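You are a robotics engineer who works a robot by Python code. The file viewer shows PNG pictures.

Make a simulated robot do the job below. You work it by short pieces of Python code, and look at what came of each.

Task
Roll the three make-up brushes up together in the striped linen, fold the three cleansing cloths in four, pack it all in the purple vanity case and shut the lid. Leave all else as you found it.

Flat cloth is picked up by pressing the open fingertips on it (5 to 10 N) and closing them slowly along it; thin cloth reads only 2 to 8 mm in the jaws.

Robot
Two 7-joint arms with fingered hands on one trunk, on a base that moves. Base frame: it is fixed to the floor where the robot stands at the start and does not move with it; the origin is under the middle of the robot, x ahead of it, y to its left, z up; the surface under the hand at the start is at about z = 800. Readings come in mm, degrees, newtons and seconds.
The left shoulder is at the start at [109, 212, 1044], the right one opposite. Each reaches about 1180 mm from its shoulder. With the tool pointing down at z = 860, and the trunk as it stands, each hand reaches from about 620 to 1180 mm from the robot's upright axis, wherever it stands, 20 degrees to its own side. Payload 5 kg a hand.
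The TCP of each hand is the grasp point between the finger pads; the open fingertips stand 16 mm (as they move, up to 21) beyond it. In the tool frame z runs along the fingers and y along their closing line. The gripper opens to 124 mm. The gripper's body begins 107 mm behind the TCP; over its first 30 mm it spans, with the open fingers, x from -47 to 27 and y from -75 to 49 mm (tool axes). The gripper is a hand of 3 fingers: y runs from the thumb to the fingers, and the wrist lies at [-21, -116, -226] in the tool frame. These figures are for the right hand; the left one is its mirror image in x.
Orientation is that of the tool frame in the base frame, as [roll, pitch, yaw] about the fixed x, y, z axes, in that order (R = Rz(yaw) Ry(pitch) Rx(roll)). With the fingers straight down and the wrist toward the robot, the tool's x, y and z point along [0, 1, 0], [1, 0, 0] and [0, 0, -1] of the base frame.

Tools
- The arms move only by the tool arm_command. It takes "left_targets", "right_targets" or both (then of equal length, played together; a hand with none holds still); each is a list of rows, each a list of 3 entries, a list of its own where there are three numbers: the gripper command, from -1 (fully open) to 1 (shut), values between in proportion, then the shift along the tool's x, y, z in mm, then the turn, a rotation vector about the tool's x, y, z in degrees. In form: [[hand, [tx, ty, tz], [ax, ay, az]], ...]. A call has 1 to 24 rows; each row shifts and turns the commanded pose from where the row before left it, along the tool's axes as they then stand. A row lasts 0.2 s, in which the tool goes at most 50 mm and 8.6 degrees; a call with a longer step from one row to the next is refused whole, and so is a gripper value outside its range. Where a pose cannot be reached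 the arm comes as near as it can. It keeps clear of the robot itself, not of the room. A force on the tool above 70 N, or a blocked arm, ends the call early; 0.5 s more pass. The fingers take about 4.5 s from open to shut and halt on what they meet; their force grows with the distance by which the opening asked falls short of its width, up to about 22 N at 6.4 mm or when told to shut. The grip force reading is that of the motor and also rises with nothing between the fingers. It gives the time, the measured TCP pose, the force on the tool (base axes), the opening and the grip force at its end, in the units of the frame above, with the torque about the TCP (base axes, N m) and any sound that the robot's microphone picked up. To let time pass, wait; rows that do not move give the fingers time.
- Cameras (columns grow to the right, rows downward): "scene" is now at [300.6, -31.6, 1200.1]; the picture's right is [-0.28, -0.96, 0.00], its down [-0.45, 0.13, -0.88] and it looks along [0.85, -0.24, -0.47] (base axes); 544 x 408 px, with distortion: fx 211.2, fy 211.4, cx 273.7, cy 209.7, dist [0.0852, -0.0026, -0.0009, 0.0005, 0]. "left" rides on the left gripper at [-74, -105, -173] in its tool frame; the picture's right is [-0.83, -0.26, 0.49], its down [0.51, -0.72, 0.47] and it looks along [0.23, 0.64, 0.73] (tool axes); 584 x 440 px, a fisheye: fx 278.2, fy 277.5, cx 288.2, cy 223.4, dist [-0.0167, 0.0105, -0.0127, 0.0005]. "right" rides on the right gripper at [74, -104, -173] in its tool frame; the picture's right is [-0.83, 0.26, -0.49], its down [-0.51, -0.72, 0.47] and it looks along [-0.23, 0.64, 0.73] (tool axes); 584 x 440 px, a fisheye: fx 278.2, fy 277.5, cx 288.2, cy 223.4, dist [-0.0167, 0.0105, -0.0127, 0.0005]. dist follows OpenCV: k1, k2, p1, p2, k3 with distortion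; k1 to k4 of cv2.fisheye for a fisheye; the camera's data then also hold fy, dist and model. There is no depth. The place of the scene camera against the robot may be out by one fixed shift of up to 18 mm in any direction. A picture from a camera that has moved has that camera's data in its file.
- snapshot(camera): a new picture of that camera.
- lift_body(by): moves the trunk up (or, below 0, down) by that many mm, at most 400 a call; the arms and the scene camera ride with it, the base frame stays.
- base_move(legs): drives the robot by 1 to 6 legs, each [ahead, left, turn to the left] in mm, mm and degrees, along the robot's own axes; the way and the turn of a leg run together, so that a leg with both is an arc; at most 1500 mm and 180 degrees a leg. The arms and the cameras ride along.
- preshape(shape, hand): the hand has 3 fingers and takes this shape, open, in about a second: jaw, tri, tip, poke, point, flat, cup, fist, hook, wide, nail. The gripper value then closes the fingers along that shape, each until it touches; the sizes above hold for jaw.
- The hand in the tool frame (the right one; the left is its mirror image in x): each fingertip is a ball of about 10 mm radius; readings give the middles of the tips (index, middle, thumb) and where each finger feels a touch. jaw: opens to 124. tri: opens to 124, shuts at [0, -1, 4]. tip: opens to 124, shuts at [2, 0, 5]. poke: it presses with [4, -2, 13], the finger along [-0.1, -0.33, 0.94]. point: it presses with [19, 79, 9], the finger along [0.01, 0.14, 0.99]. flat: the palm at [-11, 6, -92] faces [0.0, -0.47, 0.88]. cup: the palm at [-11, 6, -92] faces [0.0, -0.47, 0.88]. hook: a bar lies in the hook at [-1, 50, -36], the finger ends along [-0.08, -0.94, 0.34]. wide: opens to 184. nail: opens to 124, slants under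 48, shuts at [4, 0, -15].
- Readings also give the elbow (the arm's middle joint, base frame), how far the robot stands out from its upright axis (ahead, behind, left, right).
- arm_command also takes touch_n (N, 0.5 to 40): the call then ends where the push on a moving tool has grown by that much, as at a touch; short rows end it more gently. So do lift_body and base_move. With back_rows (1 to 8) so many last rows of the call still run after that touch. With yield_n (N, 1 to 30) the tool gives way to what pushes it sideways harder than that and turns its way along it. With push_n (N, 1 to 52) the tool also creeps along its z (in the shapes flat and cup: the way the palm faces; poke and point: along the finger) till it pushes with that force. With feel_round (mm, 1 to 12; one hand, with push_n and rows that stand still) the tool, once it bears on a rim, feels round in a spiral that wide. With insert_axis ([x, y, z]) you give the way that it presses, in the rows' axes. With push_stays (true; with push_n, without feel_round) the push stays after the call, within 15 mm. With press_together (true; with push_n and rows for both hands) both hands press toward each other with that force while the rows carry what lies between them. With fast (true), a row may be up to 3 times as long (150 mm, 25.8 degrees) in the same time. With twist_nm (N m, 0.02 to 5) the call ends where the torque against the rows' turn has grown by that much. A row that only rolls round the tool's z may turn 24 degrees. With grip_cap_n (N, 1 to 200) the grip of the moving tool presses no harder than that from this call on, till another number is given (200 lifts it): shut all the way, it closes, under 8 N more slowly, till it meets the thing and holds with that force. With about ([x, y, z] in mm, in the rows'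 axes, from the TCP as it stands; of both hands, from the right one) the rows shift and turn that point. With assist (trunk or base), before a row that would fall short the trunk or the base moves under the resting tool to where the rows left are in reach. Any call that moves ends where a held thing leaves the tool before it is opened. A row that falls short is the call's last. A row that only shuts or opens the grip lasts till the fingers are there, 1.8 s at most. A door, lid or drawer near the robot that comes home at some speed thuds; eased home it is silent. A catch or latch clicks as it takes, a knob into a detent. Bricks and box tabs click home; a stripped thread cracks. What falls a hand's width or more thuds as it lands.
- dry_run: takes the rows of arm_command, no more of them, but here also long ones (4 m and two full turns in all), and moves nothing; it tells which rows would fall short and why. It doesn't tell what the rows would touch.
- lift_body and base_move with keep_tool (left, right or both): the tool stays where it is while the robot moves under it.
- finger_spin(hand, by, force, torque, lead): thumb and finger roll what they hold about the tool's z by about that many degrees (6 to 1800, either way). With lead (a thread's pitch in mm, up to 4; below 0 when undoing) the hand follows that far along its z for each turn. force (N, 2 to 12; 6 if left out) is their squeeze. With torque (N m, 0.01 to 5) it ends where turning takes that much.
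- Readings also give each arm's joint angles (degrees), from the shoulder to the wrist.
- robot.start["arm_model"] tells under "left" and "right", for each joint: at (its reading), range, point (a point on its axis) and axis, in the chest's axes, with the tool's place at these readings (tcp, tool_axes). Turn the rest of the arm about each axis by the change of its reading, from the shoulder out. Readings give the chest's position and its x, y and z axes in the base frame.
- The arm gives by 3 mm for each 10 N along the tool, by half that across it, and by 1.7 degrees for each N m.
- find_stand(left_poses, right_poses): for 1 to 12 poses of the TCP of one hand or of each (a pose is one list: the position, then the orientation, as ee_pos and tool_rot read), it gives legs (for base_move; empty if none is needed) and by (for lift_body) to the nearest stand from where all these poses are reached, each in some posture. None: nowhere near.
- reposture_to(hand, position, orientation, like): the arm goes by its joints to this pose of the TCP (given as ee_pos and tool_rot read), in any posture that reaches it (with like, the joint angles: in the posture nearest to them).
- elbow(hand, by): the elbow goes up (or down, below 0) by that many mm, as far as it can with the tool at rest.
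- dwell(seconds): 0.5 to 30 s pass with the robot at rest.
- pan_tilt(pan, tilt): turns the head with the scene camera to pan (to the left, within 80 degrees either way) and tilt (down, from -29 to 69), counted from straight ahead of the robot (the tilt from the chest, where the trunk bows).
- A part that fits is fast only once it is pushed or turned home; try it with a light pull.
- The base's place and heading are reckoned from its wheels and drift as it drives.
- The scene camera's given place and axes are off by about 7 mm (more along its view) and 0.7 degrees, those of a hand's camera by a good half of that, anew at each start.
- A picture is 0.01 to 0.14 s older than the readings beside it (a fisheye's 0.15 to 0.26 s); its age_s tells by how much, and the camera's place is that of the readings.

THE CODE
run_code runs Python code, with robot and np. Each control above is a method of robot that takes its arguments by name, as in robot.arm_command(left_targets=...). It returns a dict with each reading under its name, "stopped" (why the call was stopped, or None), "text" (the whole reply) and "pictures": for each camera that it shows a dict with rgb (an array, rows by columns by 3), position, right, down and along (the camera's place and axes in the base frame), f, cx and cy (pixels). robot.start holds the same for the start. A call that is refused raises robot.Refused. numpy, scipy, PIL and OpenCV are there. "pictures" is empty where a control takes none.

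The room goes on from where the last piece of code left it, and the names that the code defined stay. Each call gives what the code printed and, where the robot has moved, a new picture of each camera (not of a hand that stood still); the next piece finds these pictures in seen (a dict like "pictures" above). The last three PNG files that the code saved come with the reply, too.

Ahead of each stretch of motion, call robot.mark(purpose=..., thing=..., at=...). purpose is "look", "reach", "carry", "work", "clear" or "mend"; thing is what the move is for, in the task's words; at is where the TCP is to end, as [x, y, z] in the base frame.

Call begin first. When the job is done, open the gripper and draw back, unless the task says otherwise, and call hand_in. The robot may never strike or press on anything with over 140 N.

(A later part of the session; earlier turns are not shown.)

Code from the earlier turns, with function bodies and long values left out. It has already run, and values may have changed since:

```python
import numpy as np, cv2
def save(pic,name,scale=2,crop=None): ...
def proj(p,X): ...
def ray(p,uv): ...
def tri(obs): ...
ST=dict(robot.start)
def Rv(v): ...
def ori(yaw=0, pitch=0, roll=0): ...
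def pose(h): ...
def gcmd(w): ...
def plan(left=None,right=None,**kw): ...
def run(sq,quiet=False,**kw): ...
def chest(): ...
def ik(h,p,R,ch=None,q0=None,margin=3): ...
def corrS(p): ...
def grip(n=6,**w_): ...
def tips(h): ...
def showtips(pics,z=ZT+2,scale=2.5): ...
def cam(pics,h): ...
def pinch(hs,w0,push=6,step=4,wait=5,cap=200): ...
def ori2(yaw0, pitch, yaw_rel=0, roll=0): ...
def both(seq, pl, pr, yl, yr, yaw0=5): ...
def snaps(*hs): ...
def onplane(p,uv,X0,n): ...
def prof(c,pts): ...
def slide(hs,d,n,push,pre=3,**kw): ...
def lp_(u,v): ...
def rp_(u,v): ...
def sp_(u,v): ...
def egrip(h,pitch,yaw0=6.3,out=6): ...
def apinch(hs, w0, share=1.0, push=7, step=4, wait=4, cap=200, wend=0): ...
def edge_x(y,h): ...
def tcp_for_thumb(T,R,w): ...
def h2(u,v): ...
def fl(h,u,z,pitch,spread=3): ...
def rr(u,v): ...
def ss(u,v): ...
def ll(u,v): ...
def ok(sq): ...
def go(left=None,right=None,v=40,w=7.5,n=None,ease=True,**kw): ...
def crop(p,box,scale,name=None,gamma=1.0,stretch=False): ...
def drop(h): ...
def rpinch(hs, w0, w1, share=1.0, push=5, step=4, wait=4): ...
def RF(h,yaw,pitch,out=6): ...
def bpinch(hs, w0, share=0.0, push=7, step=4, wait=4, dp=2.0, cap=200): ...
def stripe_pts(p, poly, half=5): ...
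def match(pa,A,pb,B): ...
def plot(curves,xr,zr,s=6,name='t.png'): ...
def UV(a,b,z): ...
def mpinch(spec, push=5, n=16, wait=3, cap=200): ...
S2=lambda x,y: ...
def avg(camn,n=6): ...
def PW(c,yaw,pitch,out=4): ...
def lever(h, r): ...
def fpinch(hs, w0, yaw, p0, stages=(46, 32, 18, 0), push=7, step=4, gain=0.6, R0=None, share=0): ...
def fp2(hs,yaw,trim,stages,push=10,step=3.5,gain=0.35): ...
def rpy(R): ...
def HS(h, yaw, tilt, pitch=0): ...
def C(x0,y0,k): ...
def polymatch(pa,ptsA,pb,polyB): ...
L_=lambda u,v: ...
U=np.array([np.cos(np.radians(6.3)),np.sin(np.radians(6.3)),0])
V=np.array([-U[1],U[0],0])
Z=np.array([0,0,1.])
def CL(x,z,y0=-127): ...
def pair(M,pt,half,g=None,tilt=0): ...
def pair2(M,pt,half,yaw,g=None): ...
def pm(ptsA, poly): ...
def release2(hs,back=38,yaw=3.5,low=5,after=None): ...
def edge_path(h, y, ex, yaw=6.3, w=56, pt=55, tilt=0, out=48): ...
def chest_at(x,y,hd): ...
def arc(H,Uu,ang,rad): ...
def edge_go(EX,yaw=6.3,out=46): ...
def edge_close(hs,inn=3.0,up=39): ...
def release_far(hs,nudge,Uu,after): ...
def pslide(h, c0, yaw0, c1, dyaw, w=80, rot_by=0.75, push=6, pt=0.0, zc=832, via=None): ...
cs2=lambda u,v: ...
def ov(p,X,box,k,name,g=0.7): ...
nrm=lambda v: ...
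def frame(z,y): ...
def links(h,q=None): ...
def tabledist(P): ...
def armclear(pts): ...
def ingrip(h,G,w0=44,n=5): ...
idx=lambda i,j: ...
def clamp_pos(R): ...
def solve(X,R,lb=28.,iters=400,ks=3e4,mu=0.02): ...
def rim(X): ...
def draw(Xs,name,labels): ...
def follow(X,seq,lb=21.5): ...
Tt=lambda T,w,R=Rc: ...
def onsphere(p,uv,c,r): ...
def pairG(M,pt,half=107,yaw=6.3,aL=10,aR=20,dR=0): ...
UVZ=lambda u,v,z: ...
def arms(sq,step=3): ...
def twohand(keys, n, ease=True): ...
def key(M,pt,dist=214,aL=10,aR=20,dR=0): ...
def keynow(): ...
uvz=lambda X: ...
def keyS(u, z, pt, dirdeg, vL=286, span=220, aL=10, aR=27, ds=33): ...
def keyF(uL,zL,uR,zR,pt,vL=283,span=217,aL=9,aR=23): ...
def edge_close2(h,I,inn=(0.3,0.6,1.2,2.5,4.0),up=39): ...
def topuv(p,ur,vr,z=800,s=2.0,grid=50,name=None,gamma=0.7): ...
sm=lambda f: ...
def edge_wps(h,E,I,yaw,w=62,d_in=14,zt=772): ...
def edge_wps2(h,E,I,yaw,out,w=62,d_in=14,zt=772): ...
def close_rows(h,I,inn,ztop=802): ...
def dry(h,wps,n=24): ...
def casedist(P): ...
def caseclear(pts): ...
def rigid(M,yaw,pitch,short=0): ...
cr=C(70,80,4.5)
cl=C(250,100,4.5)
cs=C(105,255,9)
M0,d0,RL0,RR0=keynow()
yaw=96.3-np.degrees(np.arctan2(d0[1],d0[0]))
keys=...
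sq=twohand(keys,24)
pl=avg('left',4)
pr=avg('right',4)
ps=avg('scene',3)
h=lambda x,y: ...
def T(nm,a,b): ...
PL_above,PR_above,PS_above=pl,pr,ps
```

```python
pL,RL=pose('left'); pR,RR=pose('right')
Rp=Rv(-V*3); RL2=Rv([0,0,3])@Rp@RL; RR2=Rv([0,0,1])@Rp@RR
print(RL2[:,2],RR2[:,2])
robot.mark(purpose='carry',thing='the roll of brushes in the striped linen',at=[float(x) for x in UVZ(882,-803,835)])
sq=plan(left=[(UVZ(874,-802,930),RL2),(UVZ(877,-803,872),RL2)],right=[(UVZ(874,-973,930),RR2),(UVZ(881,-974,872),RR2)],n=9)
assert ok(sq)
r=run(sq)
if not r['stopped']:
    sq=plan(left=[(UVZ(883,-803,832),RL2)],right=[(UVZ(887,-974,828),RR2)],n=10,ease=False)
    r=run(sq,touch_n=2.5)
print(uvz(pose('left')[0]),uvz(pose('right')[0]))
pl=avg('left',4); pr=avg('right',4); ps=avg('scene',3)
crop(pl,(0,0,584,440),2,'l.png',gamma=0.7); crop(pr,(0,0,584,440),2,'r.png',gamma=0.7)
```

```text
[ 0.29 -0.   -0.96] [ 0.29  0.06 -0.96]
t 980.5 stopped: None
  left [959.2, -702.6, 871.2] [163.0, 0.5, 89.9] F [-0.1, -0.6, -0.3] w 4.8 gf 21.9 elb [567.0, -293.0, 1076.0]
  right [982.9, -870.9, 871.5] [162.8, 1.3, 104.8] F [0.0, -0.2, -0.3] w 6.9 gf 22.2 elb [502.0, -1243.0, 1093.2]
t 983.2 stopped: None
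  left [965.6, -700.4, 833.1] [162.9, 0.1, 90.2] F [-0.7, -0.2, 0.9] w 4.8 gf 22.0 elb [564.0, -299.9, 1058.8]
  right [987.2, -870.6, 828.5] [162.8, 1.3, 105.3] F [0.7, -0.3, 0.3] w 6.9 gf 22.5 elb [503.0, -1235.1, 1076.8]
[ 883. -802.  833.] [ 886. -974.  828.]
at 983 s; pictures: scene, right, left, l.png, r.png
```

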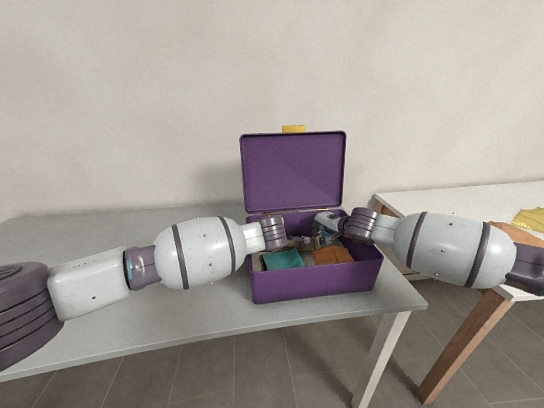

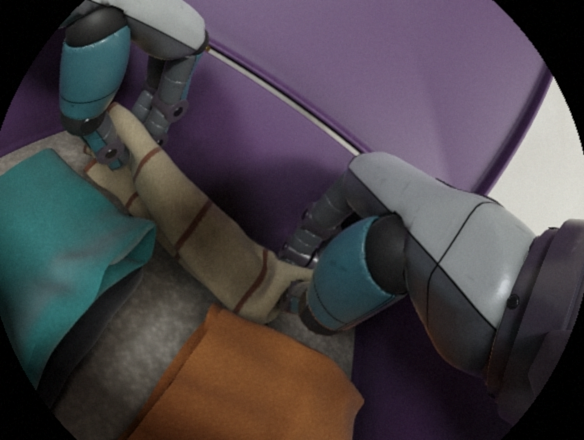

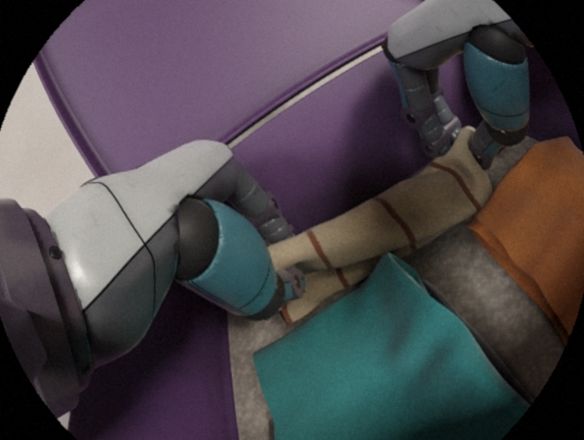

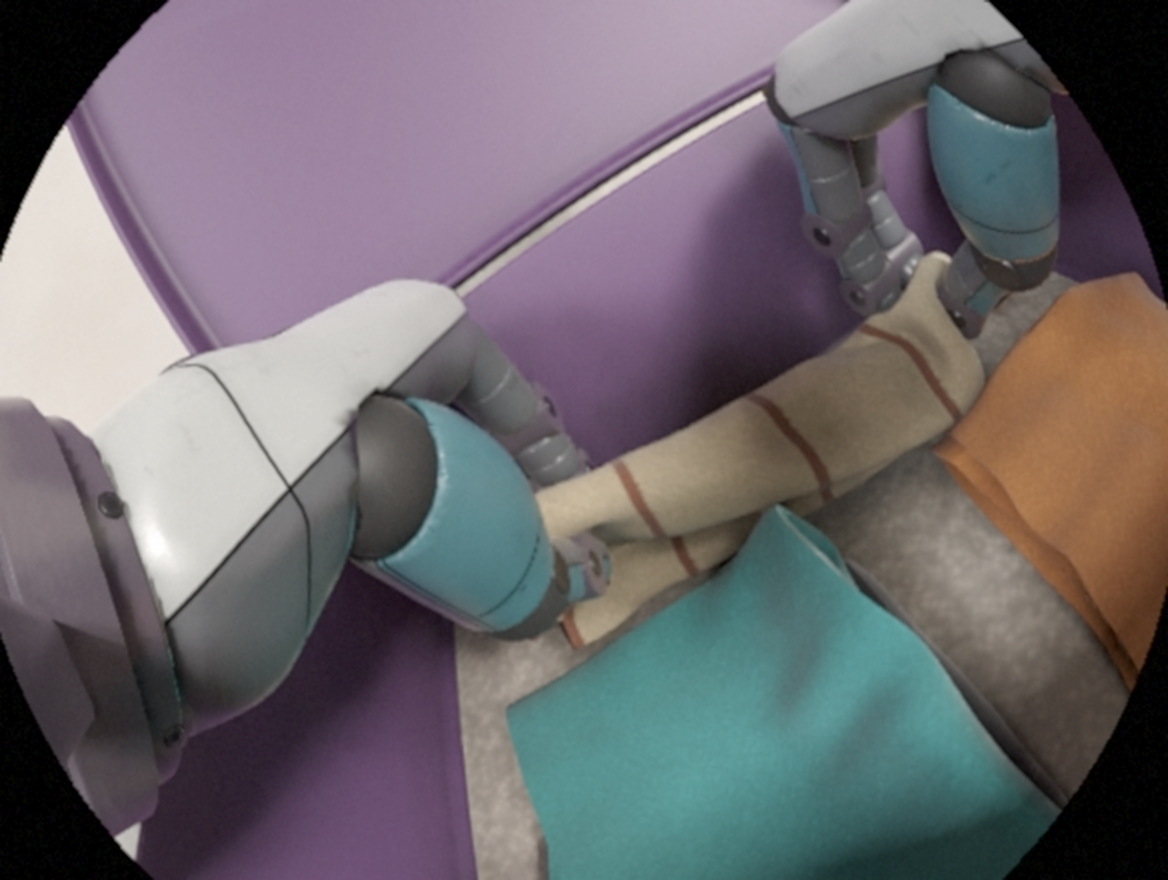

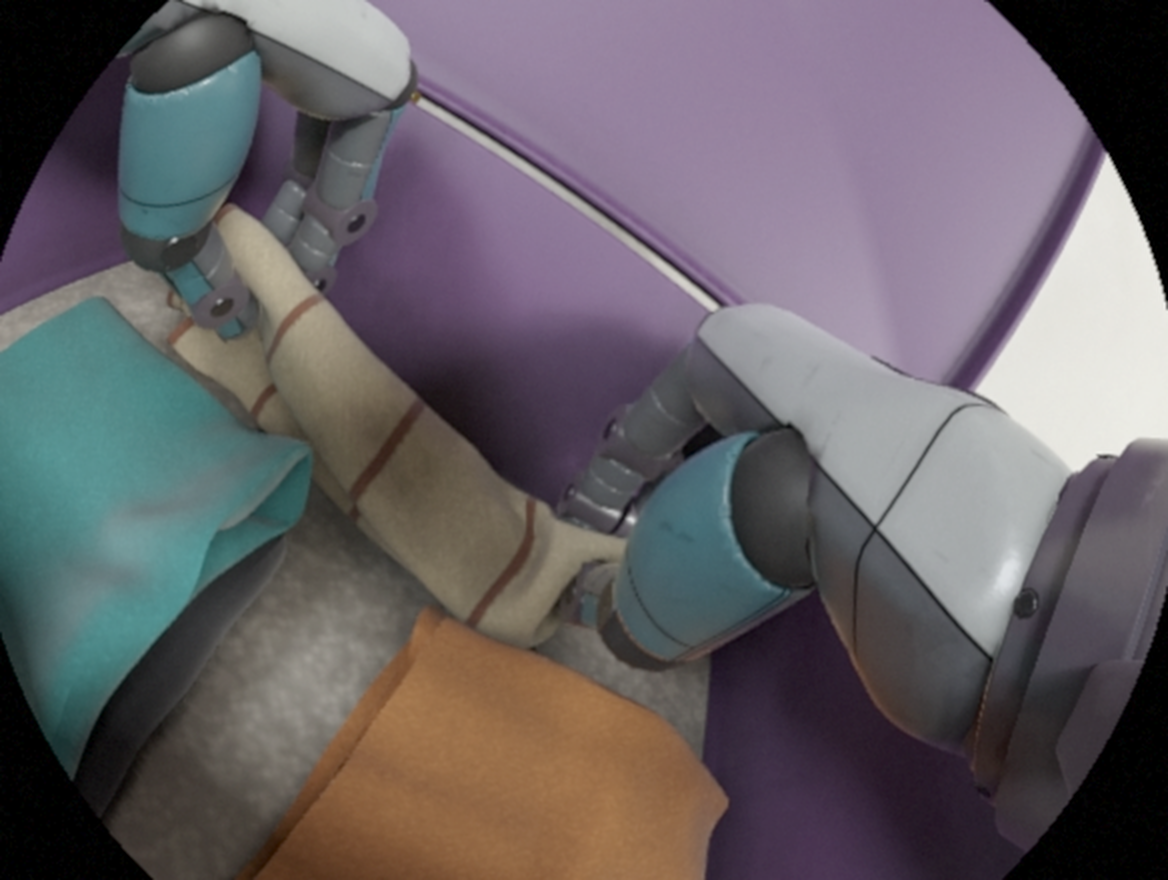

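```python
pL,RL=pose('left'); pR,RR=pose('right')
robot.mark(purpose='clear',thing='the roll of brushes in the striped linen',at=[float(x) for x in UVZ(860,-803,990)])
n=8
sq={'left':[(pL-U*7*min(1,(i+1)/6)+Z*1*min(1,(i+1)/6),RL,gcmd(5+37*min(1,(i+1)/6))) for i in range(n)],
    'right':[(pR-U*4*min(1,(i+1)/6),RR,gcmd(7+23*min(1,(i+1)/6))) for i in range(n)]}
r=run(sq)
print(uvz(pose('left')[0]),uvz(pose('right')[0]))
print(uvz(tips('left')),uvz(tips('right')))
pl=avg('left',4); pr=avg('right',4); ps=avg('scene',3)
crop(pl,(0,0,584,440),2,'l.png',gamma=0.7); crop(pr,(0,0,584,440),2,'r.png',gamma=0.7)
```

```text
t 985.1 stopped: None
  left [958.5, -700.6, 834.1] [163.0, 0.1, 90.2] F [-0.1, -0.6, 0.0] w 41.2 gf 0.0 elb [561.9, -297.0, 1056.9]
  right [983.1, -871.8, 827.7] [162.7, 1.4, 105.3] F [-3.5, 0.0, -1.4] w 29.2 gf 0.0 elb [500.1, -1238.0, 1077.0]
[ 876. -802.  834.] [ 881. -974.  828.]
[[ 906.  909.  848.]
 [-813. -789. -799.]
 [ 930. -701.  822.]] [[ 906.  907.  858.]
 [-962. -986. -979.]
 [ 960. -878.  816.]]
at 986 s; pictures: scene, right, left, l.png, r.png
```

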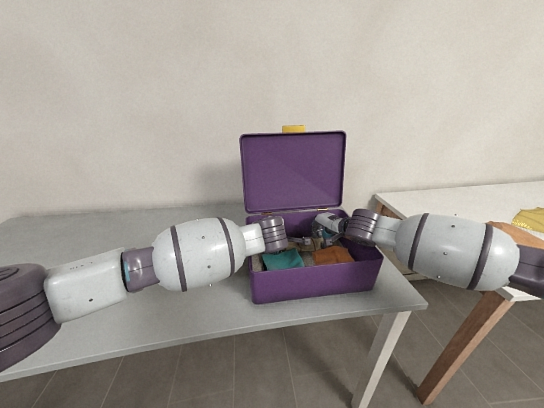

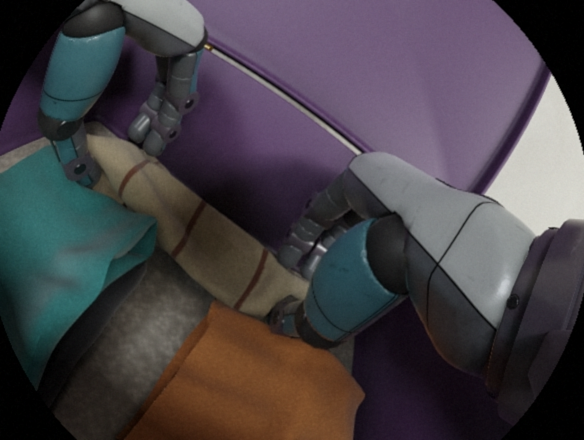

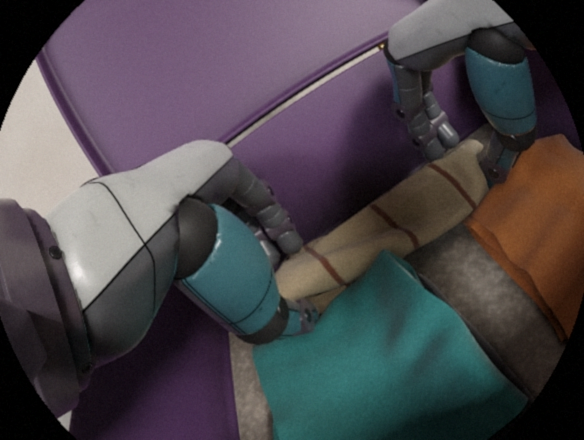

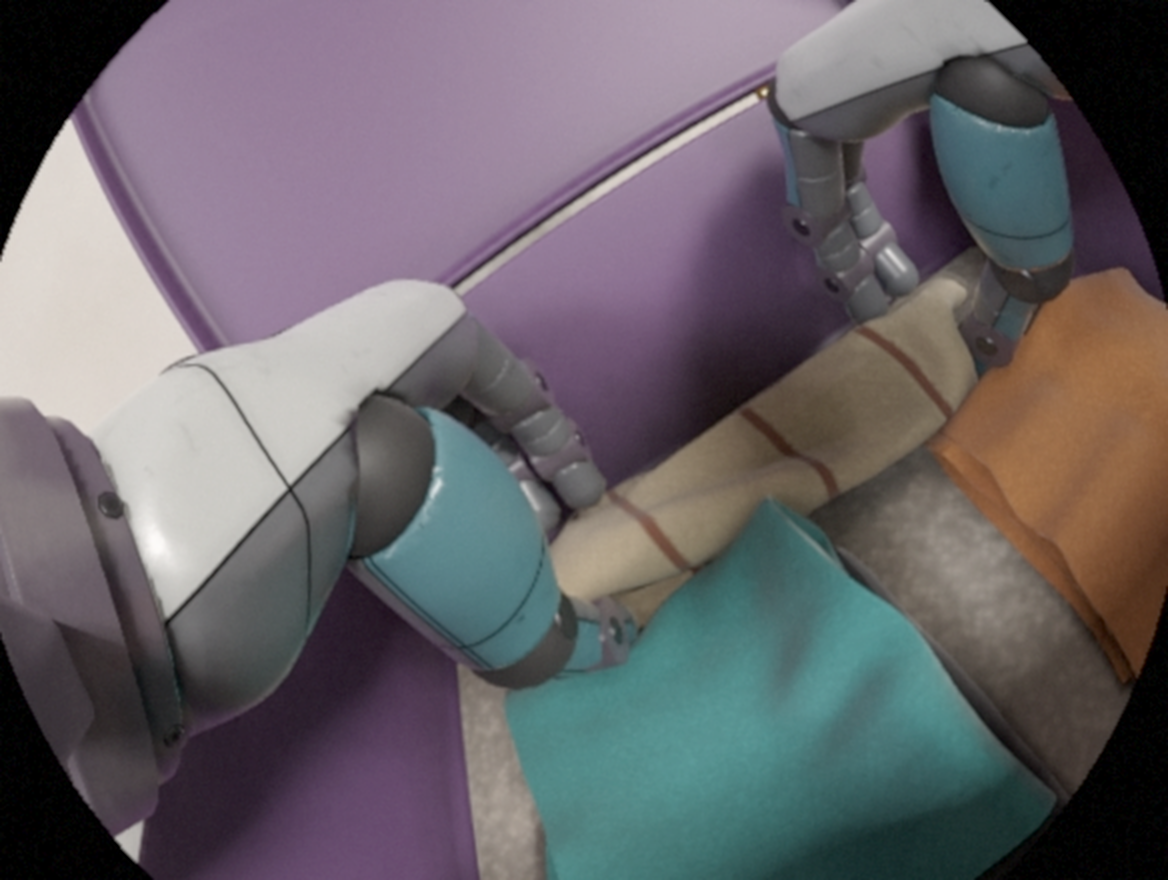

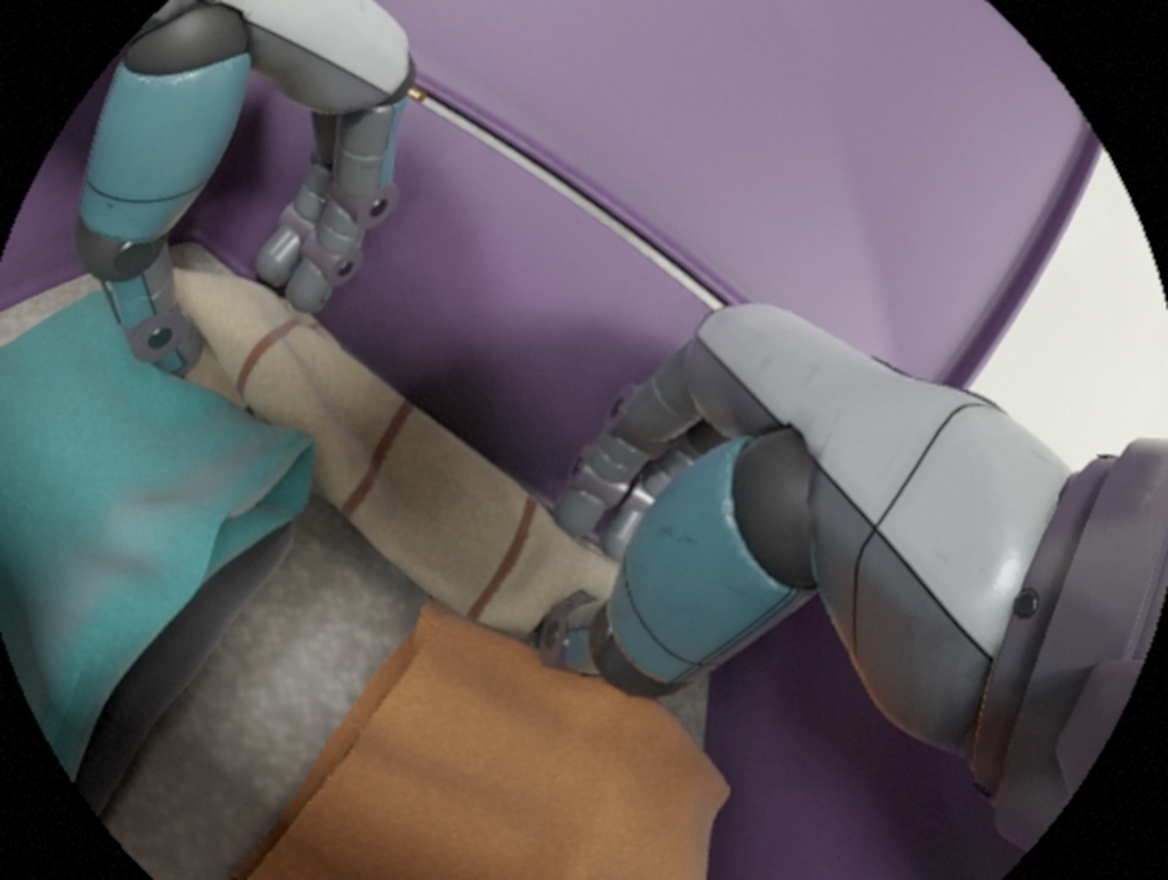

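```python
import copy
Hh=UVZ(942,-886,928)
def lidpt(ang,rad,off=0):
    a=np.radians(ang); e=-U*np.cos(a)+Z*np.sin(a); n=U*np.sin(a)+Z*np.cos(a)
    return Hh+e*rad+n*off
print(uvz(lidpt(109,295)),uvz(lidpt(0,295)))
for (p0,p1) in [(5,70),(15,65),(-10,85)]:
    q=None; print('pitch',p0,p1)
    for ang in np.linspace(109,0,7):
        pit=p1+(p0-p1)*ang/109
        q,e,ea,pts=ik('right',lidpt(ang,298),ori(6.3,pit),q0=q)
        print(round(ang),round(pit),np.round(q).astype(int),round(e,1),round(ea,1),'elb',uvz(pts[3]),'wr',uvz(pts[5]),armclear(pts),caseclear(pts))
print(ST['right_joint angles'],ST['left_joint angles'])
def campic(h,p,R):
    P=dict(seen[h]) if h in seen else dict(pl if h=='left' else pr)
    p0,R0=pose(h); P=dict(pl if h=='left' else pr)
    for k in ('right','down','along'): P[k]=R@R0.T@P[k]
    P['position']=p+R@R0.T@(P['position']-p0)
    return P
X=np.array([lidpt(109,295),lidpt(60,295),lidpt(0,295),UVZ(880,-890,830)])
for yaw,pit,pos in [(-45,35,(740,-560,1060)),(-60,40,(760,-560,1080)),(-30,40,(700,-560,1080))]:
    P=campic('left',UVZ(*pos),ori(yaw,pit)); q,e,ea,pts=ik('left',UVZ(*pos),ori(yaw,pit))
    print(yaw,pit,uvz(P['position']),np.round(proj(P,X)).tolist(),np.round(q),e,uvz(pts[3]))
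P=campic('right',UVZ(960,-886,1270),ori(6.3,12)); print(np.round(proj(P,X)).tolist())
```

```text
[1038. -886. 1207.] [ 647. -886.  928.]
pitch 5 70
109 5 [125  25 -67  56  59 -76  29] 0.0 0.0 elb [  533. -1084.  1258.] wr [ 904. -907. 1424.] [(466, [649.0, -1019.0, 1258.0]), (510, [776.0, -968.0, 1307.0]), (586, [1035.0, -799.0, 1383.0])] [360, 360, 384, 460]
91 16 [120  38 -66  87  51 -77  44] 0.0 0.0 elb [  483. -1185.  1225.] wr [ 773. -907. 1411.] [(444, [610.0, -1125.0, 1225.0]), (488, [712.0, -1040.0, 1285.0]), (581, [912.0, -812.0, 1378.0])] [370, 363, 370, 455]
73 27 [115  49 -64 111  41 -77  57] 0.0 0.0 elb [  427. -1252.  1193.] wr [ 649. -907. 1362.] [(432, [562.0, -1198.0, 1193.0]), (459, [643.0, -1090.0, 1249.0]), (541, [793.0, -825.0, 1338.0])] [400, 366, 366, 415]
54 38 [107  57 -64 130  25 -77  69] 0.0 0.0 elb [  370. -1298.  1156.] wr [ 540. -907. 1279.] [(425, [534.0, -1203.0, 1172.0]), (428, [574.0, -1125.0, 1197.0]), (467, [689.0, -837.0, 1264.0])] [436, 366, 355, 349]
36 48 [ 90  62 -64 141   0 -76  78] 5.6 0.5 elb [  317. -1320.  1094.] wr [ 463. -908. 1169.] [(382, [516.0, -1144.0, 1115.0]), (382, [516.0, -1144.0, 1115.0]), (376, [614.0, -846.0, 1164.0])] [458, 358, 319, 284]
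18 59 [ 57  59 -53 141 -40 -68  85] 11.4 2.7 elb [  230. -1309.   974.] wr [ 415. -909. 1020.] [(341, [437.0, -1145.0, 975.0]), (289, [513.0, -858.0, 1020.0]), (265, [567.0, -852.0, 1028.0])] [496, 377, 268, 223]
0 70 [ 48  58 -60 133 -67 -68 100] 0.0 0.0 elb [  193. -1300.   942.] wr [ 392. -907.  896.] [(347, [399.0, -1145.0, 909.0]), (230, [490.0, -859.0, 896.0]), (193, [542.0, -853.0, 912.0])] [521, 408, 274, 221]
pitch 15 65
109 15 [123  30 -70  68  54 -69  37] 0.0 0.0 elb [  516. -1126.  1241.] wr [ 869. -907. 1398.] [(452, [637.0, -1062.0, 1241.0]), (492, [758.0, -998.0, 1289.0]), (567, [1006.0, -802.0, 1364.0])] [355, 352, 366, 441]
91 23 [120  41 -68  93  46 -72  50] 0.0 0.0 elb [  468. -1205.  1220.] wr [ 751. -907. 1387.] [(443, [598.0, -1147.0, 1220.0]), (478, [697.0, -1055.0, 1274.0]), (563, [893.0, -814.0, 1360.0])] [379, 363, 365, 437]
73 32 [115  50 -67 113  36 -74  61] 0.0 0.0 elb [  417. -1262.  1195.] wr [ 636. -907. 1344.] [(438, [553.0, -1209.0, 1195.0]), (457, [633.0, -1098.0, 1244.0]), (527, [783.0, -826.0, 1324.0])] [412, 367, 366, 401]
54 40 [108  58 -68 130  21 -76  72] 0.0 0.0 elb [  365. -1302.  1163.] wr [ 535. -907. 1269.] [(430, [551.0, -1165.0, 1188.0]), (431, [570.0, -1128.0, 1198.0]), (460, [685.0, -837.0, 1257.0])] [445, 370, 356, 342]
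36 48 [ 94  62 -67 141   0 -76  80] 5.6 0.5 elb [  318. -1322.  1107.] wr [ 463. -908. 1169.] [(389, [517.0, -1146.0, 1124.0]), (389, [522.0, -1109.0, 1130.0]), (376, [614.0, -846.0, 1164.0])] [463, 363, 319, 284]
18 57 [ 54  57 -48 141 -36 -66  81] 15.2 3.3 elb [  223. -1301.   957.] wr [ 419. -910. 1027.] [(339, [433.0, -1140.0, 966.0]), (292, [517.0, -858.0, 1027.0]), (267, [571.0, -852.0, 1033.0])] [497, 377, 268, 221]
0 65 [ 44  56 -53 135 -59 -65  94] 0.0 0.0 elb [  178. -1296.   931.] wr [ 391. -907.  918.] [(356, [389.0, -1143.0, 909.0]), (241, [488.0, -859.0, 918.0]), (204, [541.0, -853.0, 930.0])] [531, 417, 275, 222]
pitch -10 85
109 -10 [129  11 -62  28  61 -86  13] 0.0 0.0 elb [ 554. -977. 1300.] wr [ 964. -907. 1452.] [(505, [658.0, -910.0, 1300.0]), (543, [797.0, -894.0, 1340.0]), (606, [1083.0, -793.0, 1403.0])] [393, 393, 417, 483]
91 6 [119  32 -58  79  54 -87  37] 0.0 0.0 elb [  507. -1146.  1217.] wr [ 808. -907. 1439.] [(430, [630.0, -1083.0, 1217.0]), (488, [737.0, -1011.0, 1285.0]), (601, [940.0, -809.0, 1398.0])] [341, 341, 365, 475]
73 22 [110  45 -55 108  43 -84  51] 0.0 0.0 elb [  446. -1230.  1167.] wr [ 662. -907. 1379.] [(400, [578.0, -1174.0, 1167.0]), (443, [658.0, -1073.0, 1235.0]), (554, [805.0, -824.0, 1351.0])] [362, 342, 344, 428]
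54 38 [ 99  54 -55 130  24 -79  64] 0.0 0.0 elb [  376. -1286.  1118.] wr [ 540. -907. 1279.] [(391, [515.0, -1237.0, 1118.0]), (402, [578.0, -1116.0, 1170.0]), (467, [689.0, -837.0, 1264.0])] [407, 341, 336, 349]
36 53 [ 73  57 -48 141  -9 -73  71] 7.6 0.3 elb [  298. -1301.  1017.] wr [ 460. -909. 1145.] [(341, [500.0, -1133.0, 1052.0]), (341, [500.0, -1133.0, 1052.0]), (359, [611.0, -846.0, 1145.0])] [440, 336, 302, 269]
18 69 [ 57  60 -57 140 -52 -69  91] 0.0 0.0 elb [  225. -1311.   975.] wr [ 407. -907.  993.] [(342, [431.0, -1147.0, 966.0]), (275, [504.0, -857.0, 993.0]), (253, [556.0, -851.0, 1008.0])] [501, 382, 268, 223]
0 85 [ 51  56 -67 125 -87 -75 112] 0.0 0.0 elb [  208. -1289.   932.] wr [ 409. -907.  832.] [(325, [413.0, -1138.0, 882.0]), (193, [506.0, -857.0, 832.0]), (157, [553.0, -852.0, 861.0])] [503, 393, 257, 210]
[93.2, 55.0, -77.8, 97.8, 31.0, -42.0, 54.4] [100.8, 20.6, -87.7, 91.0, 19.8, -67.2, 78.0]
-45 35 [ 566. -461. 1140.] [[253.0, 134.0], [337.0, 85.0], [483.0, 189.0], [393.0, 254.0]] [ 92.  65. -60. 117.  88. -27.  -6.] 0.004606825102163283 [ 300.  -68. 1114.]
-60 40 [ 616. -414. 1144.] [[231.0, 179.0], [321.0, 128.0], [460.0, 215.0], [375.0, 291.0]] [ 66.  35. -11. 105.  94. -67. -34.] 0.002587178773499371 [ 354. -221.  908.]
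-30 40 [ 502. -506. 1144.] [[302.0, 134.0], [374.0, 93.0], [517.0, 210.0], [430.0, 262.0]] [111.  73. -84. 132.  27. -26.  62.] 0.001517200780031843 [ 267.  -44. 1182.]
[[271.0, 257.0], [199.0, 485.0], [-10000.0, -10000.0], [163.0, 413.0]]
at 986 s; pictures: none, as the robot has not moved
```

```python
for (p0,p1) in [(15,70),(25,65),(10,80)]:
    q=None; print('pitch',p0,p1)
    for ang in np.linspace(109,0,7):
        pit=p1+(p0-p1)*ang/109
        q,e,ea,pts=ik('left',lidpt(ang,298),ori(6.3,pit),q0=q)
        print(round(ang),round(pit),np.round(q).astype(int),round(e,1),round(ea,1),'elb',uvz(pts[3]),'wr',uvz(pts[5]),[a[0] for a in armclear(pts)],caseclear(pts))
for yaw,pit,pos in [(40,35,(740,-1200,1060)),(55,40,(740,-1200,1100)),(30,40,(700,-1180,1100))]:
    P=campic('right',UVZ(*pos),ori(yaw,pit)); q,e,ea,pts=ik('right',UVZ(*pos),ori(yaw,pit))
    print(yaw,pit,uvz(P['position']),np.round(proj(P,X)).tolist(),np.round(q),e,uvz(pts[3]))
print(ST['robot x, y, heading'],ST['chest position'],ST['stands out'])
```

```text
pitch 15 70
109 15 [127  -6 -71  41  43 -71  48] 0.0 0.0 elb [ 557. -576. 1273.] wr [ 869. -865. 1398.] [478, 512, 567] [389, 382, 390, 441]
91 24 [124   5 -73  74  33 -82  64] 0.0 0.0 elb [ 567. -484. 1249.] wr [ 748. -865. 1384.] [454, 495, 561] [407, 385, 385, 435]
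73 33 [121  10 -76  95  23 -91  75] 0.0 0.0 elb [ 566. -441. 1227.] wr [ 633. -865. 1337.] [431, 467, 522] [415, 369, 366, 396]
54 42 [ 118   12  -82  111   11 -100   84] 0.0 0.0 elb [ 565. -427. 1198.] wr [ 531. -865. 1259.] [402, 422, 452] [404, 336, 327, 335]
36 52 [ 115   11  -92  120   -5 -109   91] 0.0 0.0 elb [ 564. -436. 1161.] wr [ 453. -865. 1154.] [362, 362, 367] [373, 287, 276, 278]
18 61 [ 101   10  -99  120  -30 -112   88] 0.0 0.0 elb [ 541. -443. 1048.] wr [ 406. -865. 1030.] [250, 250, 278] [316, 219, 212, 235]
0 70 [  94    9 -108  112  -47 -112   93] 0.0 0.0 elb [ 514. -448.  986.] wr [ 393. -865.  896.] [180, 180, 193] [305, 209, 201, 221]
pitch 25 65
109 25 [125  -1 -76  54  35 -68  59] 0.0 0.0 elb [ 564. -534. 1258.] wr [ 839. -865. 1365.] [462, 493, 542] [389, 374, 376, 416]
91 32 [124   7 -77  79  27 -79  70] 0.0 0.0 elb [ 567. -467. 1249.] wr [ 729. -865. 1357.] [453, 487, 540] [416, 381, 380, 414]
73 38 [122  11 -79  97  19 -90  79] 0.0 0.0 elb [ 565. -433. 1233.] wr [ 623. -865. 1317.] [438, 465, 507] [425, 370, 362, 381]
54 45 [ 120   12  -85  111    9 -100   86] 0.0 0.0 elb [ 565. -425. 1208.] wr [ 528. -865. 1248.] [412, 425, 444] [412, 339, 327, 328]
36 52 [ 116   11  -93  120   -3 -109   92] 0.0 0.0 elb [ 565. -436. 1170.] wr [ 453. -865. 1154.] [369, 369, 367] [379, 293, 280, 278]
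18 58 [ 101   10  -97  121  -27 -112   87] 0.0 0.0 elb [ 541. -443. 1051.] wr [ 406. -865. 1041.] [255, 255, 285] [317, 221, 215, 239]
0 65 [  95    9 -107  114  -41 -112   93] 0.0 0.0 elb [ 518. -447.  994.] wr [ 391. -865.  918.] [190, 190, 204] [306, 209, 202, 222]
pitch 10 80
109 10 [128 -10 -68  32  46 -72  42] 0.0 0.0 elb [ 548. -608. 1285.] wr [ 886. -865. 1412.] [491, 523, 577] [393, 389, 398, 451]
91 22 [123   4 -70  72  34 -83  62] 0.0 0.0 elb [ 568. -492. 1245.] wr [ 755. -865. 1393.] [449, 494, 567] [399, 381, 382, 441]
73 33 [120  10 -74  95  22 -92  74] 0.0 0.0 elb [ 567. -444. 1216.] wr [ 633. -865. 1337.] [420, 459, 522] [405, 361, 359, 396]
54 45 [ 116   12  -82  111    7 -101   83] 0.0 0.0 elb [ 565. -428. 1184.] wr [ 528. -865. 1248.] [388, 408, 444] [394, 324, 315, 328]
36 57 [ 113   11  -94  120  -12 -109   90] 0.0 0.0 elb [ 563. -436. 1146.] wr [ 450. -865. 1132.] [345, 345, 351] [364, 274, 261, 266]
18 68 [ 101   10 -102  118  -39 -112   88] 0.0 0.0 elb [ 539. -444. 1042.] wr [ 407. -865.  996.] [236, 236, 256] [314, 212, 203, 224]
0 80 [  92    9 -111  108  -59 -112   94] 0.0 0.0 elb [ 507. -451.  972.] wr [ 402. -865.  853.] [163, 163, 169] [303, 209, 201, 215]
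40 35 [  546. -1239.  1144.] [[277.0, 104.0], [195.0, 59.0], [38.0, 196.0], [140.0, 247.0]] [ 97.  90. -70. 101. 144. -27. -59.] 0.00612851455860186 [  126. -1391.  1201.]
55 40 [  558. -1293.  1168.] [[299.0, 161.0], [214.0, 117.0], [71.0, 227.0], [164.0, 288.0]] [ 57.  48.  17.  90. 103. -78. -45.] 0.002588935838645165 [  258. -1277.   943.]
30 40 [  496. -1188.  1168.] [[243.0, 125.0], [171.0, 91.0], [24.0, 242.0], [119.0, 274.0]] [124.  97. -95. 115. 115. -14. -26.] 0.008410260098210085 [   63. -1392.  1200.]
[85.7, -695.7, 6.1] [147.9, -689.1, 1214.9] [940.0, 270.0, 420.0, 670.0]
at 986 s; pictures: none, as the robot has not moved
```

```python
for tilt,p0,p1 in [(12,0,82),(15,-5,85),(-12,0,82)]:
    q=None; print('tilt',tilt,'pitch',p0,p1)
    for ang in np.linspace(109,0,7):
        pit=p1+(p0-p1)*ang/109
        q,e,ea,pts=ik('left',lidpt(ang,294)+V*10,ori(6.3,pit)@Rv([0,tilt,0]),q0=q)
        print(round(ang),round(pit),np.round(q).astype(int),round(e,1),round(ea,1),'elb',uvz(pts[3]),'wr',uvz(pts[5]),[a[0] for a in armclear(pts)],caseclear(pts))
cl=C(40,0,4.5); cr=C(300,0,4.5); cs=C(230,110,5)
sc=lambda x,y:np.array(cs(x,y))-[2.5,0]
for nm,cam,a,b in [('tab L tip',PL_above,cl(592,98),sc(262,79)),('tab L root',PL_above,cl(628,143),sc(263,113)),('tab R tip',PR_above,cr(495,143),sc(378,76)),('tab R root',PR_above,cr(460,180),sc(377,109)),('lid TL',PL_above,cl(208,565),sc(52,128)),('lid TR',PR_above,cr(845,600),sc(579,110))]:
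    X_,e=tri([(cam,a),(PS_above,b)]); print(nm,uvz(X_),e)
```

```text
tilt 12 pitch 0 82
109 0 [134 -20 -89  11  68 -71  29] 10.8 5.2 elb [ 511. -689. 1317.] wr [ 894. -886. 1419.] [527, 556, 582] [424, 420, 430, 456]
91 14 [138  -1 -92  60  57 -82  60] 0.0 0.0 elb [ 544. -532. 1352.] wr [ 781. -902. 1413.] [557, 582, 582] [478, 461, 461, 456]
73 27 [139   7 -95  88  44 -90  81] 0.0 0.0 elb [ 543. -472. 1360.] wr [ 648. -902. 1355.] [566, 558, 535] [510, 459, 433, 409]
54 41 [ 138    7 -101  106   30 -102   97] 0.0 0.0 elb [ 547. -468. 1349.] wr [ 536. -902. 1261.] [531, 468, 454] [502, 427, 362, 336]
36 55 [ 146   -3 -120  115   30 -112  123] 0.0 0.0 elb [ 524. -551. 1400.] wr [ 455. -902. 1138.] [529, 370, 355] [520, 424, 301, 268]
18 68 [ 152  -20 -136  117   39 -112  150] 8.4 8.0 elb [ 476. -678. 1418.] wr [ 416. -885. 1032.] [515, 298, 275] [530, 420, 273, 228]
0 82 [ 142  -20 -143  115   28 -112  151] 25.8 24.7 elb [ 509. -675. 1346.] wr [ 419. -858.  953.] [434, 239, 206] [453, 340, 245, 196]
tilt 15 pitch -5 85
109 -5 [135 -20 -89  11  68 -73  27] 18.4 8.9 elb [ 511. -689. 1318.] wr [ 894. -887. 1421.] [528, 557, 582] [424, 421, 431, 456]
91 10 [138  -4 -93  55  61 -84  55] 0.0 0.0 elb [ 540. -556. 1355.] wr [ 793. -914. 1422.] [562, 587, 589] [474, 462, 464, 463]
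73 25 [140   5 -96  86  47 -91  78] 0.0 0.0 elb [ 541. -486. 1367.] wr [ 655. -914. 1362.] [573, 565, 541] [510, 464, 439, 415]
54 40 [ 139    5 -102  104   33 -104   96] 0.0 0.0 elb [ 544. -481. 1358.] wr [ 539. -914. 1264.] [539, 471, 456] [504, 432, 364, 338]
36 55 [ 149   -7 -122  114   35 -112  125] 0.0 0.0 elb [ 511. -576. 1417.] wr [ 456. -914. 1135.] [542, 368, 353] [531, 437, 299, 266]
18 70 [ 152  -20 -136  116   40 -112  148] 11.0 10.4 elb [ 476. -678. 1419.] wr [ 418. -891. 1035.] [517, 299, 276] [530, 421, 272, 228]
0 85 [ 142  -20 -142  114   29 -112  151] 29.4 28.1 elb [ 509. -675. 1347.] wr [ 422. -863.  955.] [435, 238, 205] [453, 341, 243, 193]
tilt -12 pitch 0 82
109 0 [129 -11 -58  21  54 -71  35] 0.0 0.0 elb [ 544. -616. 1295.] wr [ 922. -808. 1422.] [501, 529, 582] [401, 397, 405, 457]
91 14 [118   6 -61  72  41 -80  59] 0.0 0.0 elb [ 569. -472. 1211.] wr [ 783. -808. 1405.] [416, 472, 574] [383, 369, 371, 448]
73 27 [113  13 -64  97  26 -85  72] 0.0 0.0 elb [ 562. -415. 1164.] wr [ 652. -808. 1347.] [369, 424, 527] [391, 346, 344, 401]
54 41 [107  17 -71 115   7 -90  80] 0.0 0.0 elb [ 550. -387. 1116.] wr [ 542. -808. 1254.] [323, 363, 447] [390, 311, 299, 328]
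36 55 [102  18 -84 124 -17 -94  87] 0.0 0.0 elb [ 534. -377. 1064.] wr [ 462. -808. 1133.] [275, 291, 348] [381, 275, 250, 260]
18 68 [ 96  18 -98 123 -43 -97  93] 0.0 0.0 elb [ 514. -376. 1013.] wr [ 419. -808.  992.] [219, 219, 246] [373, 256, 219, 212]
0 82 [  91   16 -110  111  -65 -100  102] 0.0 0.0 elb [ 496. -391.  970.] wr [ 418. -808.  843.] [161, 160, 153] [360, 250, 214, 201]
tab L tip [1049. -851. 1218.] [3.0, 3.0]
tab L root [1037. -850. 1199.] [3.4, 3.4]
tab R tip [1046. -927. 1216.] [2.1, 2.1]
tab R root [1032. -925. 1198.] [1.0, 1.0]
lid TL [1034. -702. 1194.] [1.1, 1.1]
lid TR [ 1032. -1074.  1191.] [0.0, 0.0]
at 986 s; pictures: none, as the robot has not moved
```

```python
PL_in,PR_in=pl,pr
pL,RL=pose('left'); pR,RR=pose('right')
RLt=ori(6.3,10)@Rv([0,-10,0])
wl=[(UVZ(875,-802,875),RL,gcmd(42)),(UVZ(872,-806,970),RL,gcmd(45)),(UVZ(895,-835,1130),ori(4,15)@Rv([0,-5,0]),gcmd(60)),(UVZ(955,-868,1245),ori(6.3,12)@Rv([0,-9,0]),gcmd(66)),(UVZ(1015,-882,1256),RLt,gcmd(66))]
wr=[(UVZ(876,-974,870),RR,gcmd(30)),(UVZ(866,-976,965),RR,gcmd(34)),(UVZ(825,-1040,1030),ori(22,24),gcmd(45)),(UVZ(785,-1120,1060),ori(32,32),gcmd(55)),(UVZ(760,-1175,1065),ori(38,36),gcmd(60))]
sq=plan(left=wl,right=wr,n=22)
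print([uvz(p[0]).astype(int).tolist() for p in sq['left']])
print([uvz(p[0]).astype(int).tolist() for p in sq['right']])
print(ok(sq))
for hh in ('left','right'):
    q=None
    for s in sq[hh][3::3]:
        q,e,ea,pts=ik(hh,s[0],s[1],q0=q); print(hh,np.round(q).astype(int),round(e,1),uvz(pts[3]),caseclear(pts))
P=campic('right',*sq['right'][-1][:2]); print(np.round(proj(P,X)).tolist())
```

```text
[[876, -802, 847], [875, -802, 871], [874, -802, 895], [873, -803, 919], [873, -804, 943], [872, -806, 967], [872, -808, 991], [874, -811, 1015], [877, -815, 1039], [881, -820, 1062], [885, -825, 1086], [890, -830, 1109], [895, -835, 1131], [902, -841, 1154], [910, -847, 1180], [921, -853, 1204], [933, -859, 1225], [947, -865, 1240], [963, -870, 1248], [985, -876, 1253], [1004, -880, 1256], [1015, -882, 1256]]
[[880, -974, 838], [878, -974, 857], [875, -974, 876], [874, -974, 896], [872, -974, 916], [870, -975, 935], [868, -975, 953], [865, -977, 969], [860, -983, 984], [852, -994, 997], [843, -1009, 1010], [834, -1025, 1021], [825, -1040, 1030], [817, -1055, 1038], [809, -1070, 1045], [801, -1087, 1052], [793, -1104, 1057], [785, -1121, 1060], [777, -1138, 1062], [769, -1155, 1064], [763, -1168, 1065], [760, -1175, 1065]]
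True
left [106  21 -85  95  26 -72  75] 0.0 [ 537. -351. 1100.] [416, 291, 177, 146]
left [110  21 -82  96  31 -76  73] 0.0 [ 544. -354. 1135.] [428, 320, 243, 218]
left [114  19 -78  93  37 -78  71] 0.0 [ 553. -369. 1170.] [433, 346, 304, 290]
left [119  16 -75  88  42 -80  69] 0.0 [ 559. -393. 1205.] [434, 373, 357, 359]
left [123  11 -72  78  47 -80  64] 0.0 [ 564. -430. 1246.] [436, 405, 404, 434]
left [127   5 -69  64  50 -78  58] 0.0 [ 564. -480. 1275.] [430, 420, 424, 480]
left [129  -2 -68  45  53 -72  49] 0.0 [ 558. -542. 1293.] [418, 415, 426, 491]
right [ 98  57 -77 102  37 -47  51] 0.0 [  357. -1297.  1106.] [420, 289, 154, 122]
right [102  59 -76 105  42 -50  49] 0.0 [  355. -1304.  1129.] [436, 315, 210, 180]
right [104  63 -74 108  47 -47  45] 0.0 [  326. -1326.  1147.] [476, 359, 245, 217]
right [104  71 -74 110  54 -39  37] 0.0 [  270. -1355.  1165.] [536, 423, 270, 240]
right [104  78 -74 109  71 -27  18] 0.0 [  214. -1375.  1180.] [583, 481, 295, 263]
right [ 99  84 -70 106 105 -21 -18] 0.0 [  167. -1386.  1188.] [613, 528, 329, 293]
right [ 95  87 -67 102 135 -23 -49] 0.0 [  143. -1389.  1194.] [627, 556, 358, 320]
[[272.0, 106.0], [186.0, 58.0], [20.0, 212.0], [131.0, 260.0]]
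at 986 s; pictures: scene
```

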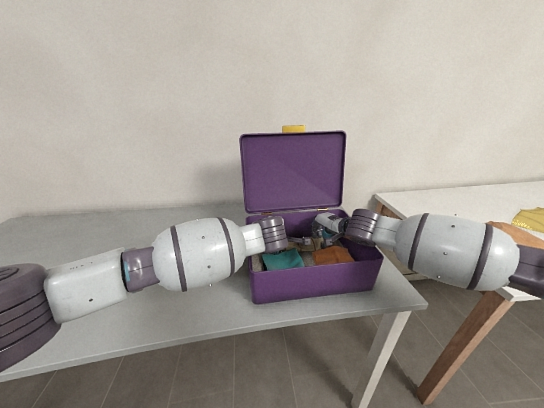

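```python
wr=[(UVZ(876,-974,870),RR,gcmd(30)),(UVZ(866,-976,965),RR,gcmd(34)),(UVZ(820,-1040,1025),ori(20,20),gcmd(45)),(UVZ(770,-1120,1050),ori(28,22),gcmd(55)),(UVZ(735,-1175,1055),ori(33,24),gcmd(60))]
sq=plan(left=wl,right=wr,n=22)
assert ok(sq)
robot.mark(purpose='reach',thing='the lid of the purple vanity case (gold tab)',at=[float(x) for x in UVZ(1015,-882,1256)])
r=run(sq)
pl=avg('left',4); pr=avg('right',4); ps=avg('scene',4)
crop(pl,(0,0,584,440),2,'l.png',gamma=0.8); crop(pr,(0,0,584,440),2,'r.png',gamma=0.8); crop(ps,(230,90,400,310),5,'s.png',gamma=0.7)
print(ST['left_joint angles'],ST['right_joint angles'])
```

```text
t 991.4 stopped: None
  left [1105.1, -767.1, 1254.8] [169.6, 9.8, 94.2] F [-0.2, 0.0, 0.0] w 64.6 gf 0.1 elb [613.9, -474.1, 1298.0]
  right [860.8, -1086.5, 1055.7] [156.3, -0.2, 122.9] F [0.1, -0.1, 0.1] w 58.9 gf 0.0 elb [292.1, -1365.9, 1201.2]
Traceback (most recent call last):
  File "code399", line 6, in <module>
    pl=avg('left',4); pr=avg('right',4); ps=avg('scene',4)
  File "code183", line 4, in avg
    return cam({camn:p},camn)
TypeError: 'dict' object is not callable
at 991 s; pictures: scene, right, left
```

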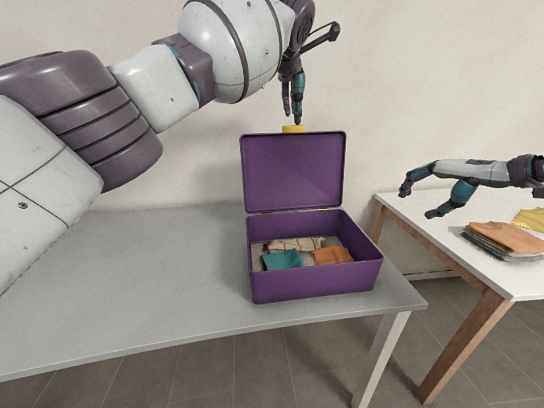

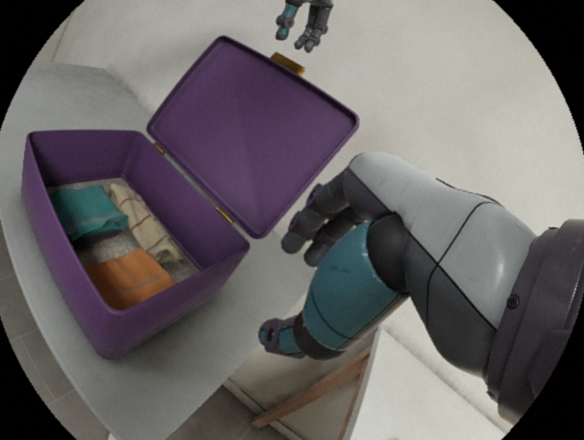

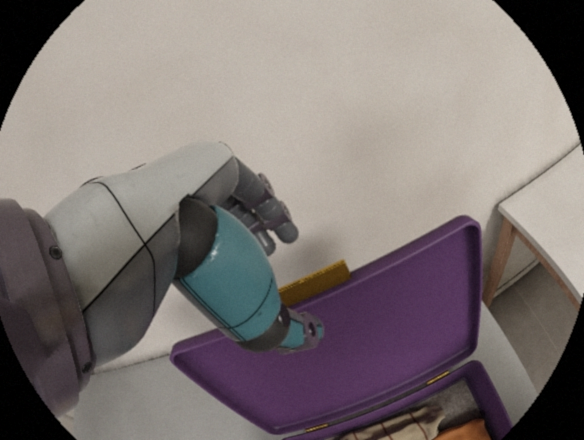

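```python
raw=robot.snapshot(camera='left')['pictures']['left']
print({k:(type(v).__name__, getattr(v,'dtype',None)) for k,v in raw.items()})
print({k:(type(v).__name__, getattr(v,'dtype',None)) for k,v in PL_above.items()})
print({k:v for k,v in PL_above.items() if k!='rgb'}); print({k:v for k,v in PS_above.items() if k!='rgb'})
print({k:v for k,v in robot.snapshot(camera='scene')['pictures']['scene'].items() if k!='rgb'})
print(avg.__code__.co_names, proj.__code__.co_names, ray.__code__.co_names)
import types
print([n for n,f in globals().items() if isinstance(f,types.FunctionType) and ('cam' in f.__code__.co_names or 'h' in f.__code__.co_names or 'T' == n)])
```

```text
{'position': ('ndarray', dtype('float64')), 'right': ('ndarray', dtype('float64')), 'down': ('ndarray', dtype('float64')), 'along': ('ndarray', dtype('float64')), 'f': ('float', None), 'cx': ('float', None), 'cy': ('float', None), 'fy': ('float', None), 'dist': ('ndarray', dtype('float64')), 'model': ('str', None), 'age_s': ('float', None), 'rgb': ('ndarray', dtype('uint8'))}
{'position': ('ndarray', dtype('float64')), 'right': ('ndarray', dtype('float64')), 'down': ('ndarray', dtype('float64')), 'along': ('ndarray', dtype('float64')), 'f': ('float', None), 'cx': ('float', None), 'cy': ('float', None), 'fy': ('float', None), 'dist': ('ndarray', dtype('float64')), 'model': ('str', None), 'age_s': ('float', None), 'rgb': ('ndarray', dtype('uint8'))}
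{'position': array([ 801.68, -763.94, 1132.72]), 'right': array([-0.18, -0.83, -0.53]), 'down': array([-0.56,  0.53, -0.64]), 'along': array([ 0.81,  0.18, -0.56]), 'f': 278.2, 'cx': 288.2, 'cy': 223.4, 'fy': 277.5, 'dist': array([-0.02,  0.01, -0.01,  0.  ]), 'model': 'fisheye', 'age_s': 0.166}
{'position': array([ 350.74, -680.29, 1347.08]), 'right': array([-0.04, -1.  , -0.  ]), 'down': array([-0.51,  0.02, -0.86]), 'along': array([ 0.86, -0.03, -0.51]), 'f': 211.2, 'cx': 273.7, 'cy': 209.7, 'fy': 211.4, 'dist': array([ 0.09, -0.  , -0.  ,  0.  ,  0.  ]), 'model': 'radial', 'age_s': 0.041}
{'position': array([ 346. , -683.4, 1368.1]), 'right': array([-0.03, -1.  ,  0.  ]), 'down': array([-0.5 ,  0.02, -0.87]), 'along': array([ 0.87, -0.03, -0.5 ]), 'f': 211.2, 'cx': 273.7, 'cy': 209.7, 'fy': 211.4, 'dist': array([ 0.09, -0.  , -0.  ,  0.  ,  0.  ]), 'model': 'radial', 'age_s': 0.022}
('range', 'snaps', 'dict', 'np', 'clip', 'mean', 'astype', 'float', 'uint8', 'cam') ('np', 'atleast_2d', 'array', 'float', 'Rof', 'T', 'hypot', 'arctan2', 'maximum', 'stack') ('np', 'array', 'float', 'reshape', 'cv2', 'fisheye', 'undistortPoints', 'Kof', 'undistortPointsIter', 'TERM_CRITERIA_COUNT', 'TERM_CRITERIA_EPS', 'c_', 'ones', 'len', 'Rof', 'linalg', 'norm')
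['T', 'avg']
at 991 s; pictures: none, as the robot has not moved
```

```python
def cam(d,n): return d[n]
print(ST['chest position'])
pl=avg('left',5); pr=avg('right',5); ps=avg('scene',5)
crop(pr,(20,120,260,340),5,'r.png',gamma=0.65); crop(pr,(200,0,380,150),6,'r2.png',gamma=0.65); crop(pl,(160,190,500,440),3.4,'l.png',gamma=0.7)
```

```text
[148.0, -688.9, 1215.1]
at 991 s; pictures: r.png, r2.png, l.png
```

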